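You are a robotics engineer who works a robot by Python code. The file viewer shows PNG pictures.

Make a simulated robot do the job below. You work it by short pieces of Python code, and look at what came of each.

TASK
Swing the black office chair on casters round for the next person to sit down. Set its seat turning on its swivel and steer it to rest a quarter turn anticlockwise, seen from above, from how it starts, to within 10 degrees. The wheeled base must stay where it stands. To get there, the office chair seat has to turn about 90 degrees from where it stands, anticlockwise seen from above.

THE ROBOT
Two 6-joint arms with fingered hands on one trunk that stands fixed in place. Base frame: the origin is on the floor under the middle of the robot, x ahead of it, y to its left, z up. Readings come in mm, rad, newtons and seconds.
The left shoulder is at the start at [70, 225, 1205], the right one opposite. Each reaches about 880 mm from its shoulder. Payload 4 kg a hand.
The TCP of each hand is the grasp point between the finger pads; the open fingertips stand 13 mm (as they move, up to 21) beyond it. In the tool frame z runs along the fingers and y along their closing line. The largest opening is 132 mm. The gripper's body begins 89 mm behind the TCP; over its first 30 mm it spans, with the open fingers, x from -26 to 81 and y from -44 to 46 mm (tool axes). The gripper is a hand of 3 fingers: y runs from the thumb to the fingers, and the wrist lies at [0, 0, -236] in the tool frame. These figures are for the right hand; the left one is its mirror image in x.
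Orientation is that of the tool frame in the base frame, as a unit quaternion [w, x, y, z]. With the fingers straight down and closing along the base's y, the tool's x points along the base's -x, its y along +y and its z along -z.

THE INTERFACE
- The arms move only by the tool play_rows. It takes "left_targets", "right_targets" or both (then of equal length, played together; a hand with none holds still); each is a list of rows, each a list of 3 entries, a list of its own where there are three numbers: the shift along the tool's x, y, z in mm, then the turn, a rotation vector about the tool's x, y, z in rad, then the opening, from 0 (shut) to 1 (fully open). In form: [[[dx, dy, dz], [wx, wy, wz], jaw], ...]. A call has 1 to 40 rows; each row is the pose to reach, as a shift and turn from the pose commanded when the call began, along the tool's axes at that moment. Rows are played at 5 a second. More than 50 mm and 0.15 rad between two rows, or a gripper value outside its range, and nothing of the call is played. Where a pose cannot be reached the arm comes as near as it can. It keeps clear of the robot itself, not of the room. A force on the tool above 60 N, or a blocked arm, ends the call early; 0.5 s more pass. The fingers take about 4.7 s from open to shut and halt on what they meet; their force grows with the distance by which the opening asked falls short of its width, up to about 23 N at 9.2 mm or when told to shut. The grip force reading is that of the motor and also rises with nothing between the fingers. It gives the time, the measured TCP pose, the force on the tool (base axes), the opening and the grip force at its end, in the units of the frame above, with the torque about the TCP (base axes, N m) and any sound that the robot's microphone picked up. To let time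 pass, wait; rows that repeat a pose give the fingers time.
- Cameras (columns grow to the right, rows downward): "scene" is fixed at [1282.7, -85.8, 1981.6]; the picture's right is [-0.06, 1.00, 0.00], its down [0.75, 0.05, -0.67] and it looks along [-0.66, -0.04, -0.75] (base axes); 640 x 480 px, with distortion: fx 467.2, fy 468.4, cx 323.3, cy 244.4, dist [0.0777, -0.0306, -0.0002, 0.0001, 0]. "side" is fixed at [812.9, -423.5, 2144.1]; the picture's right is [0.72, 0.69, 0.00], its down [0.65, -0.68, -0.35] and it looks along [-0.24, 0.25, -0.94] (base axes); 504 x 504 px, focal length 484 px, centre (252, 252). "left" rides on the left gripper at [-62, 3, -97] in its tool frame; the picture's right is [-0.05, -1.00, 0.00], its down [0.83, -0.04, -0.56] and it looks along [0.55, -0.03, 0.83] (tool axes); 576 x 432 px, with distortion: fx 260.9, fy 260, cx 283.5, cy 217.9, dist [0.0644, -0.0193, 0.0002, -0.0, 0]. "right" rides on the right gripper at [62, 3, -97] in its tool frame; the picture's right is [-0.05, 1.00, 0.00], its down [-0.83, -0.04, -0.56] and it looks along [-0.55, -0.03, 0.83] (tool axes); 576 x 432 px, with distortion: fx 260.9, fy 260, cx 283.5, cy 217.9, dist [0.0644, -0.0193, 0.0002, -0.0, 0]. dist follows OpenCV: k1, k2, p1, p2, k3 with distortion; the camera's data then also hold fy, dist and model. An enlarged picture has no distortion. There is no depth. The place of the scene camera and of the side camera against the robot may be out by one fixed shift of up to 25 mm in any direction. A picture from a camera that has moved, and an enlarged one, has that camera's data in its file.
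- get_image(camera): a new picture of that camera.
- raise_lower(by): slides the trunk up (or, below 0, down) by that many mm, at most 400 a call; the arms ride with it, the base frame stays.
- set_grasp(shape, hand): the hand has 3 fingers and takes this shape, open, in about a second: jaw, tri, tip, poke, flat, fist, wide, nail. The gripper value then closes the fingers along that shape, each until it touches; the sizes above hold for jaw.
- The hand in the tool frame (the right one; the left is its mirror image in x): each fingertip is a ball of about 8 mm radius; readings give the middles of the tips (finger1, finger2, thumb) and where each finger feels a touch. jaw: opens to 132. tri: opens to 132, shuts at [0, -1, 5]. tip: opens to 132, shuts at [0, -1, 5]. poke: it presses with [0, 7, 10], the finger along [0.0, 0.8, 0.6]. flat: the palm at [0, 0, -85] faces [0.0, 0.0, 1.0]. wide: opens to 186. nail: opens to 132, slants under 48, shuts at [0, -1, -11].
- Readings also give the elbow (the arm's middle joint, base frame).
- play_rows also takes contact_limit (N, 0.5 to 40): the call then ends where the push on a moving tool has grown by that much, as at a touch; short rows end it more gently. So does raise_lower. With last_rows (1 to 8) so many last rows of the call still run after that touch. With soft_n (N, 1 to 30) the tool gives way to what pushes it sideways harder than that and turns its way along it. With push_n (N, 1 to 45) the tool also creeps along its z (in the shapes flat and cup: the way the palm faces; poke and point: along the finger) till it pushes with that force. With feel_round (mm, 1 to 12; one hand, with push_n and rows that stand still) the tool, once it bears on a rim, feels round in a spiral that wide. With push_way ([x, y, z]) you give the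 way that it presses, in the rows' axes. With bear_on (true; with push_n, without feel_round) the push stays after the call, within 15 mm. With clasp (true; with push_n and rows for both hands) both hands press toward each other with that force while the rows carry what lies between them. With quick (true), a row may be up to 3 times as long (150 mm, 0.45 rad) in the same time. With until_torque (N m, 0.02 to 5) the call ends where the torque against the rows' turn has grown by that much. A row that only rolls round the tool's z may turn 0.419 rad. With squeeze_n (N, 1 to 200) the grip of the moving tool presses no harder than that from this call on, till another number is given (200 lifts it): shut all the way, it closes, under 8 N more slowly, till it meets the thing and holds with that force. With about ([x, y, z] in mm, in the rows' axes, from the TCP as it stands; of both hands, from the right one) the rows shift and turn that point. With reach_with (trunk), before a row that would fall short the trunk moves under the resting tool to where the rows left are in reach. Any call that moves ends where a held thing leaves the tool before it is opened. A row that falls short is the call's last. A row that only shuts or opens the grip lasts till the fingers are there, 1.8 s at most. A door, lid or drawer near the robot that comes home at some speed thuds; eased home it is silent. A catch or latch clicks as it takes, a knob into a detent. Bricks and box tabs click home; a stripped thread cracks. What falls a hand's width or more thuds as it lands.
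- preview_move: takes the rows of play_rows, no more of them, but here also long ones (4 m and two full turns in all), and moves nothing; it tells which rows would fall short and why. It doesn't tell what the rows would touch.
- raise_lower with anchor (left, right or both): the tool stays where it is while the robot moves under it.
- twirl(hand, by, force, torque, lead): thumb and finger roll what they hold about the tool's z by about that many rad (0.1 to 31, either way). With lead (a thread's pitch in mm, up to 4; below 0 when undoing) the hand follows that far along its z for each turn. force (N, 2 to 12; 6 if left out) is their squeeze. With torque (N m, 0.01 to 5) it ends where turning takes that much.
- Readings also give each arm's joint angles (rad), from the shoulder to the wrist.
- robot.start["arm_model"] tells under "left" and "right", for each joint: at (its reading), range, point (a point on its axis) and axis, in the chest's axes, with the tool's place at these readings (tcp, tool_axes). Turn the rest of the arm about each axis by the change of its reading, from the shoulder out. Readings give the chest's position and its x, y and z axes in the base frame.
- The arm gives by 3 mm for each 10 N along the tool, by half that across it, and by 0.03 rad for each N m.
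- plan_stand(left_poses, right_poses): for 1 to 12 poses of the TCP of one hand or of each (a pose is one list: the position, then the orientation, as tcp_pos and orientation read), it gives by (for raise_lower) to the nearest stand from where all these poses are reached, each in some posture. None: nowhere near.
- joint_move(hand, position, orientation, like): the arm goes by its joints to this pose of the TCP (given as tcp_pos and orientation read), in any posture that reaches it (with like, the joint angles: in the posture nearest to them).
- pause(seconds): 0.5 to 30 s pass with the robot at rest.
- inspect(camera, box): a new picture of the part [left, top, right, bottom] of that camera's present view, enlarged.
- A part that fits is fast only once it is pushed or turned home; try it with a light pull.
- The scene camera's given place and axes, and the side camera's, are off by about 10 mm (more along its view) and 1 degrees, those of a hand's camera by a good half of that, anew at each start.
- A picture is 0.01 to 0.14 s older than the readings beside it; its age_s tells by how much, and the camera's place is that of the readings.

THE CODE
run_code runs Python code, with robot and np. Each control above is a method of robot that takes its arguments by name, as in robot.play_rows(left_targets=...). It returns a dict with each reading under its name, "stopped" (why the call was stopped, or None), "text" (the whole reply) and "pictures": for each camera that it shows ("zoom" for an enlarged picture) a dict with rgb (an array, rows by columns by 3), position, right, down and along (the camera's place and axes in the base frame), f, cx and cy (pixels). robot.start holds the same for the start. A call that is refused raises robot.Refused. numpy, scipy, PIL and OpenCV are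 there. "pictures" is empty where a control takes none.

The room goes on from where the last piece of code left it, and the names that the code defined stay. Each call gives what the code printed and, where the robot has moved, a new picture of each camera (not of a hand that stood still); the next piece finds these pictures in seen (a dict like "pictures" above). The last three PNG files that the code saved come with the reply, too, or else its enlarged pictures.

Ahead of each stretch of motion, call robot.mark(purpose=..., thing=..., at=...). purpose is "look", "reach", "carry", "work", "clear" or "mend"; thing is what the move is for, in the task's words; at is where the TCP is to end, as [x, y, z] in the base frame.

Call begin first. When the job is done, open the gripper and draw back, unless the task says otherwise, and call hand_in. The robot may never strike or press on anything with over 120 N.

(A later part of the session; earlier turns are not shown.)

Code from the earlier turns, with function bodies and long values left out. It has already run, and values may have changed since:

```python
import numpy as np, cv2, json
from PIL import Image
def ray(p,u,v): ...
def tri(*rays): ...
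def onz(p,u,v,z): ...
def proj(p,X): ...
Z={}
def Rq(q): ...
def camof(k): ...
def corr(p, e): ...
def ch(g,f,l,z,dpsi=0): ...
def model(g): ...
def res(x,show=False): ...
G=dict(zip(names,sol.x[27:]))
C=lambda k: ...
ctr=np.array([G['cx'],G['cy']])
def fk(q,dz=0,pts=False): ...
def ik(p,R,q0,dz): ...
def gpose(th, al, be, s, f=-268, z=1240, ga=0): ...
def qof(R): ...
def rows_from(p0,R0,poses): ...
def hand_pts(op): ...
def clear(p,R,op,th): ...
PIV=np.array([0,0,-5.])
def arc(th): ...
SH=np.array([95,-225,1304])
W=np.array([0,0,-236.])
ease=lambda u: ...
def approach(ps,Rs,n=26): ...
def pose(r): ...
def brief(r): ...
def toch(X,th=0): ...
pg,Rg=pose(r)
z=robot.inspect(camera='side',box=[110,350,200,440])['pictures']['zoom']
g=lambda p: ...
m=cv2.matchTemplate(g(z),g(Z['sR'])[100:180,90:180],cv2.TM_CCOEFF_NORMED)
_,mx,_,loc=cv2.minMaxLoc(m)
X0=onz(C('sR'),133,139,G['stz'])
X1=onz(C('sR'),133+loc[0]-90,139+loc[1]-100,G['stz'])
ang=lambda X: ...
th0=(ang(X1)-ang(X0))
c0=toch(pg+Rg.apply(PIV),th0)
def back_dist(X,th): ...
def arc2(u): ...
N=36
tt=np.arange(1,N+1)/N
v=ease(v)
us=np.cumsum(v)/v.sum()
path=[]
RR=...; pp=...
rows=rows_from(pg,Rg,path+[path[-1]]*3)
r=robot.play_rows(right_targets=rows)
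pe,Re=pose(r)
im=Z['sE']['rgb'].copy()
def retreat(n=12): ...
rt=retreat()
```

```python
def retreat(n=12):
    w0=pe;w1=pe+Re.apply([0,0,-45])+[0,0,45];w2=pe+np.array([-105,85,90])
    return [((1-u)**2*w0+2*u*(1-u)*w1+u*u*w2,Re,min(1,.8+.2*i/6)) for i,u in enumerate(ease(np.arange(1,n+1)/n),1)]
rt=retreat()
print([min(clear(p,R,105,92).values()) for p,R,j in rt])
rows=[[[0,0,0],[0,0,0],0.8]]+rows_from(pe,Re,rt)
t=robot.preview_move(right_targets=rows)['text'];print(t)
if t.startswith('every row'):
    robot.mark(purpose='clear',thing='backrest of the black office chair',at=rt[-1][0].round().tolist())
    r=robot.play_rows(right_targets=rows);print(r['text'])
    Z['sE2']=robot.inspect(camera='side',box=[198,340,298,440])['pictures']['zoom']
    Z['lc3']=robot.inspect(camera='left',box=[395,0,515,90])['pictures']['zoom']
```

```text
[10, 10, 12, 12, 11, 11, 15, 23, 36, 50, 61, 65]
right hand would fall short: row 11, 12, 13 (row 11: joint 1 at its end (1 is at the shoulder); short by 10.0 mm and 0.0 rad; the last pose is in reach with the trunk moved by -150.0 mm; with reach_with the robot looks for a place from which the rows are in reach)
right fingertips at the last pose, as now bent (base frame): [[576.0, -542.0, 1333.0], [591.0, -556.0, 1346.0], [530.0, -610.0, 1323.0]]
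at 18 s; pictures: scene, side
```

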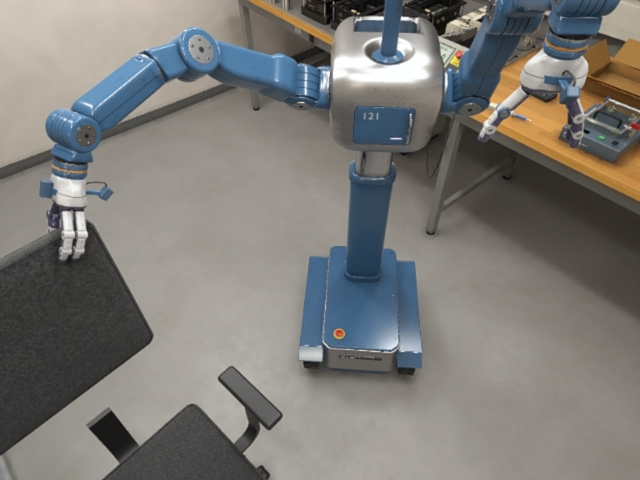

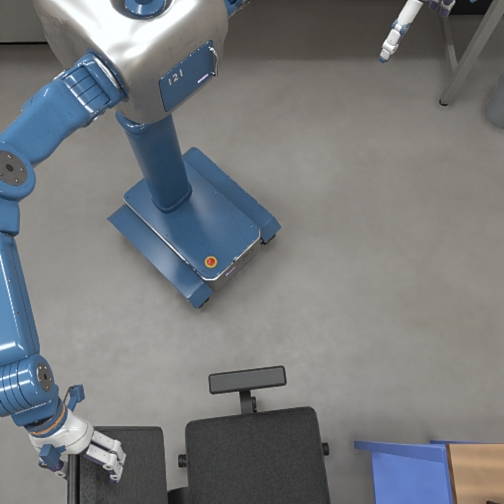

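```python
def retreat(n=13):
    w0=pe;w1=pe+Re.apply([0,0,-60])+[0,0,55];w2=pe+np.array([-65,125,110])
    return [((1-u)**2*w0+2*u*(1-u)*w1+u*u*w2,Re,min(1,.82+.18*i/6)) for i,u in enumerate(ease(np.arange(1,n+1)/n),1)]
rt=retreat()
cl=[min(clear(p,R,107,92).values()) for p,R,j in rt];print(cl)
rows=[[[0,0,0],[0,0,0],0.82]]+rows_from(pe,Re,rt)
t=robot.preview_move(right_targets=rows)['text'];print(t)
if t.startswith('every row') and min(cl)>=8:
    robot.mark(purpose='clear',thing='backrest of the black office chair',at=rt[-1][0].round().tolist())
    r=robot.play_rows(right_targets=rows);print(r['text'])
    Z['sE2']=robot.inspect(camera='side',box=[198,340,298,440])['pictures']['zoom']
    Z['lc3']=robot.inspect(camera='left',box=[395,0,515,90])['pictures']['zoom']
```

```text
[10, 10, 12, 10, 6, 9, 20, 29, 40, 51, 60, 67, 70]
every row is in reach
right fingertips at the last pose, as now bent (base frame): [[616.0, -502.0, 1353.0], [631.0, -516.0, 1366.0], [569.0, -570.0, 1343.0]]
at 18 s; pictures: scene, side
```

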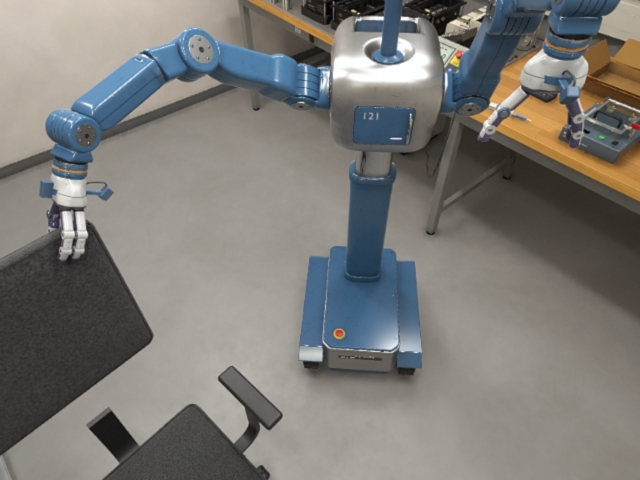

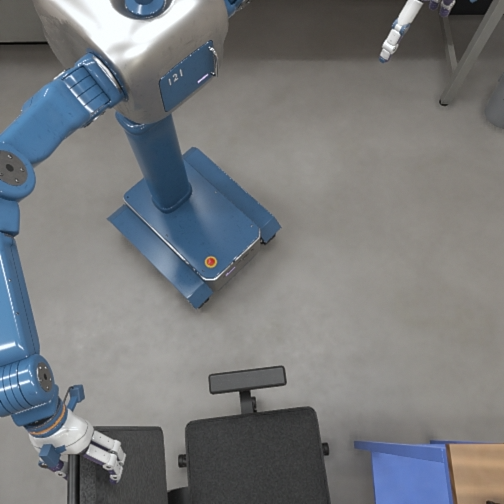

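```python
cl=[min(clear(p,R,max(107,j*132-8),92).values()) for p,R,j in rt];print(cl)
assert min(cl)>=8
robot.mark(purpose='clear',thing='backrest of the black office chair',at=rt[-1][0].round().tolist())
r=robot.play_rows(right_targets=rows);print(r['text'])
Z['sE2']=robot.inspect(camera='side',box=[198,340,298,440])['pictures']['zoom']
Z['lc3']=robot.inspect(camera='left',box=[395,0,515,90])['pictures']['zoom']
```

```text
[10, 10, 14, 15, 13, 14, 20, 28, 38, 49, 59, 66, 69]
time: 22.7
left_tcp_pos: [549.9, 224.8, 1481.9]
left_orientation: [-0.001, 0.0, 1.0, 0.001]
left_force: [-0.1, -0.5, 1.0]
left_ft_torque: [0.01, 0.0, 0.02]
left_opening: 131.7
left_gripper_force: 0.0
left_shape: jaw
left_fingertips: [[-12.0, 73.0, 5.0], [12.1, 74.0, 5.1], [-0.4, -74.7, 4.1]]
left_joint angles: [2.709, 0.0, 0.0, 0.773, 0.0, -1.92, 1.571]
left_elbow: [232.3, 225.8, 1584.1]
right_tcp_pos: [597.2, -537.0, 1355.0]
right_orientation: [0.286, 0.364, 0.887, -0.008]
right_force: [0.5, 0.9, -0.1]
right_ft_torque: [-0.03, -0.03, 0.03]
right_opening: 131.4
right_gripper_force: 0.0
right_shape: jaw
right_fingertips: [[12.1, 74.1, 5.0], [-11.1, 73.6, 5.3], [-0.4, -75.0, 3.7]]
right_joint angles: [2.997, 0.698, 0.0, 1.407, -0.89, -0.986, -0.833]
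right_elbow: [134.4, -431.9, 1544.8]
right hand out of reach, approached as far as the arm can: row 14 (row 14: the arm is stretched; short by 4.0 mm and 0.0 rad)
right joints allow a turn about the tool's z of: [3.84, -2.094]
trunk travel left (down, up): [-839.0, 1.0]
chest position: [25.7, -0.7, 1306.0]
chest axes: [[0.9998, 0.0, -0.0188], [0.0, 1.0, 0.0002], [0.0188, -0.0002, 0.9998]]
at 23 s; pictures: scene, right, side, 083_zoom.png, 084_zoom.png
```

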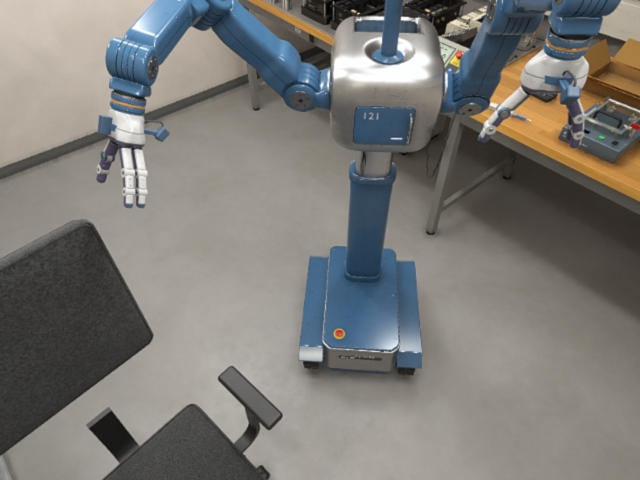

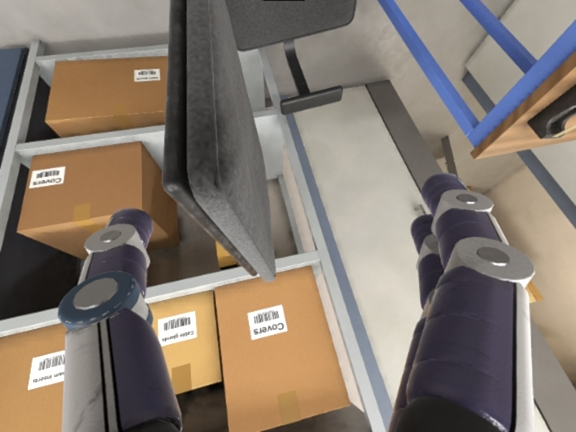

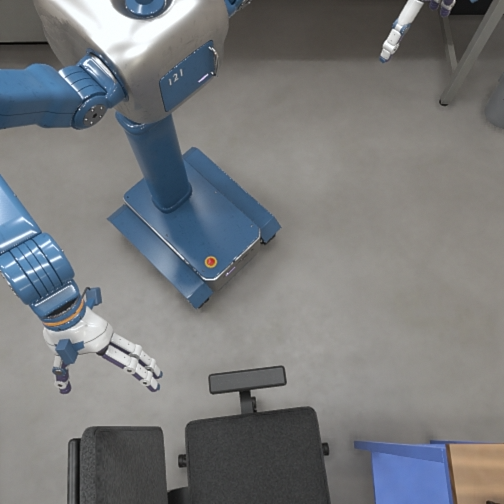

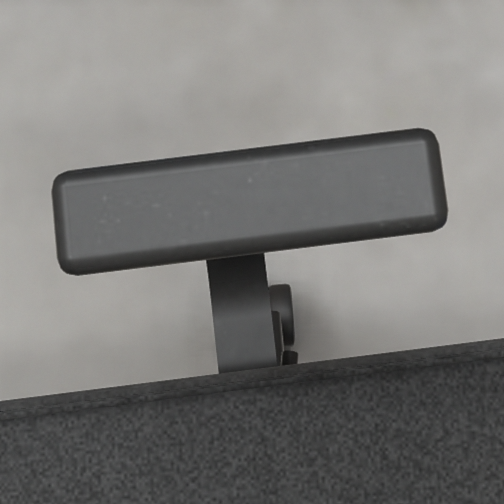

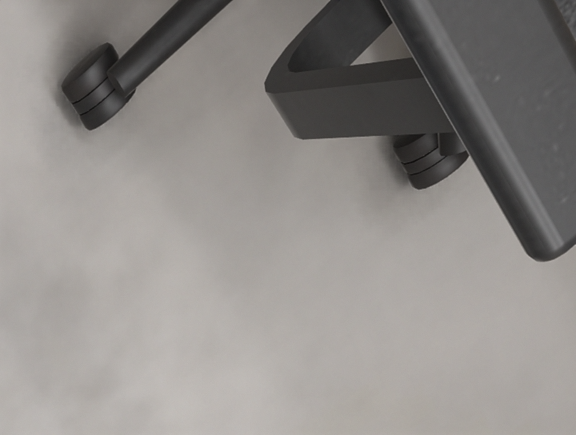

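```python
for a,b,z in [((70,171),(425,128),660),((80,275),(433,232),655),((0,402),(503,339),440)]:
    d=onz(C('sE2'),*b,z)-onz(C('sE2'),*a,z);print('turn',round(np.degrees(np.arctan2(d[1],d[0]))-G['psi'],1))
for (x0,y0,x1,y1) in [(50,30,150,140),(385,145,455,200)]:
    m=cv2.matchTemplate(g(Z['lc3']),g(Z['lc1'])[y0:y1,x0:x1],cv2.TM_CCOEFF_NORMED);_,mx,_,loc=cv2.minMaxLoc(m)
    print('caster shift',round(mx,2),(onz(C('lc3'),*loc,27)-onz(C('lc1'),x0,y0,27)).round(1))
```

```text
turn 92.2
turn 92.2
turn 92.3
caster shift 0.98 [-0.5  0.3  0. ]
caster shift 1.0 [-1.1  0.5  0. ]
at 23 s; pictures: none, as the robot has not moved
```

Request:
hand_in()

```text
Handed in.
```

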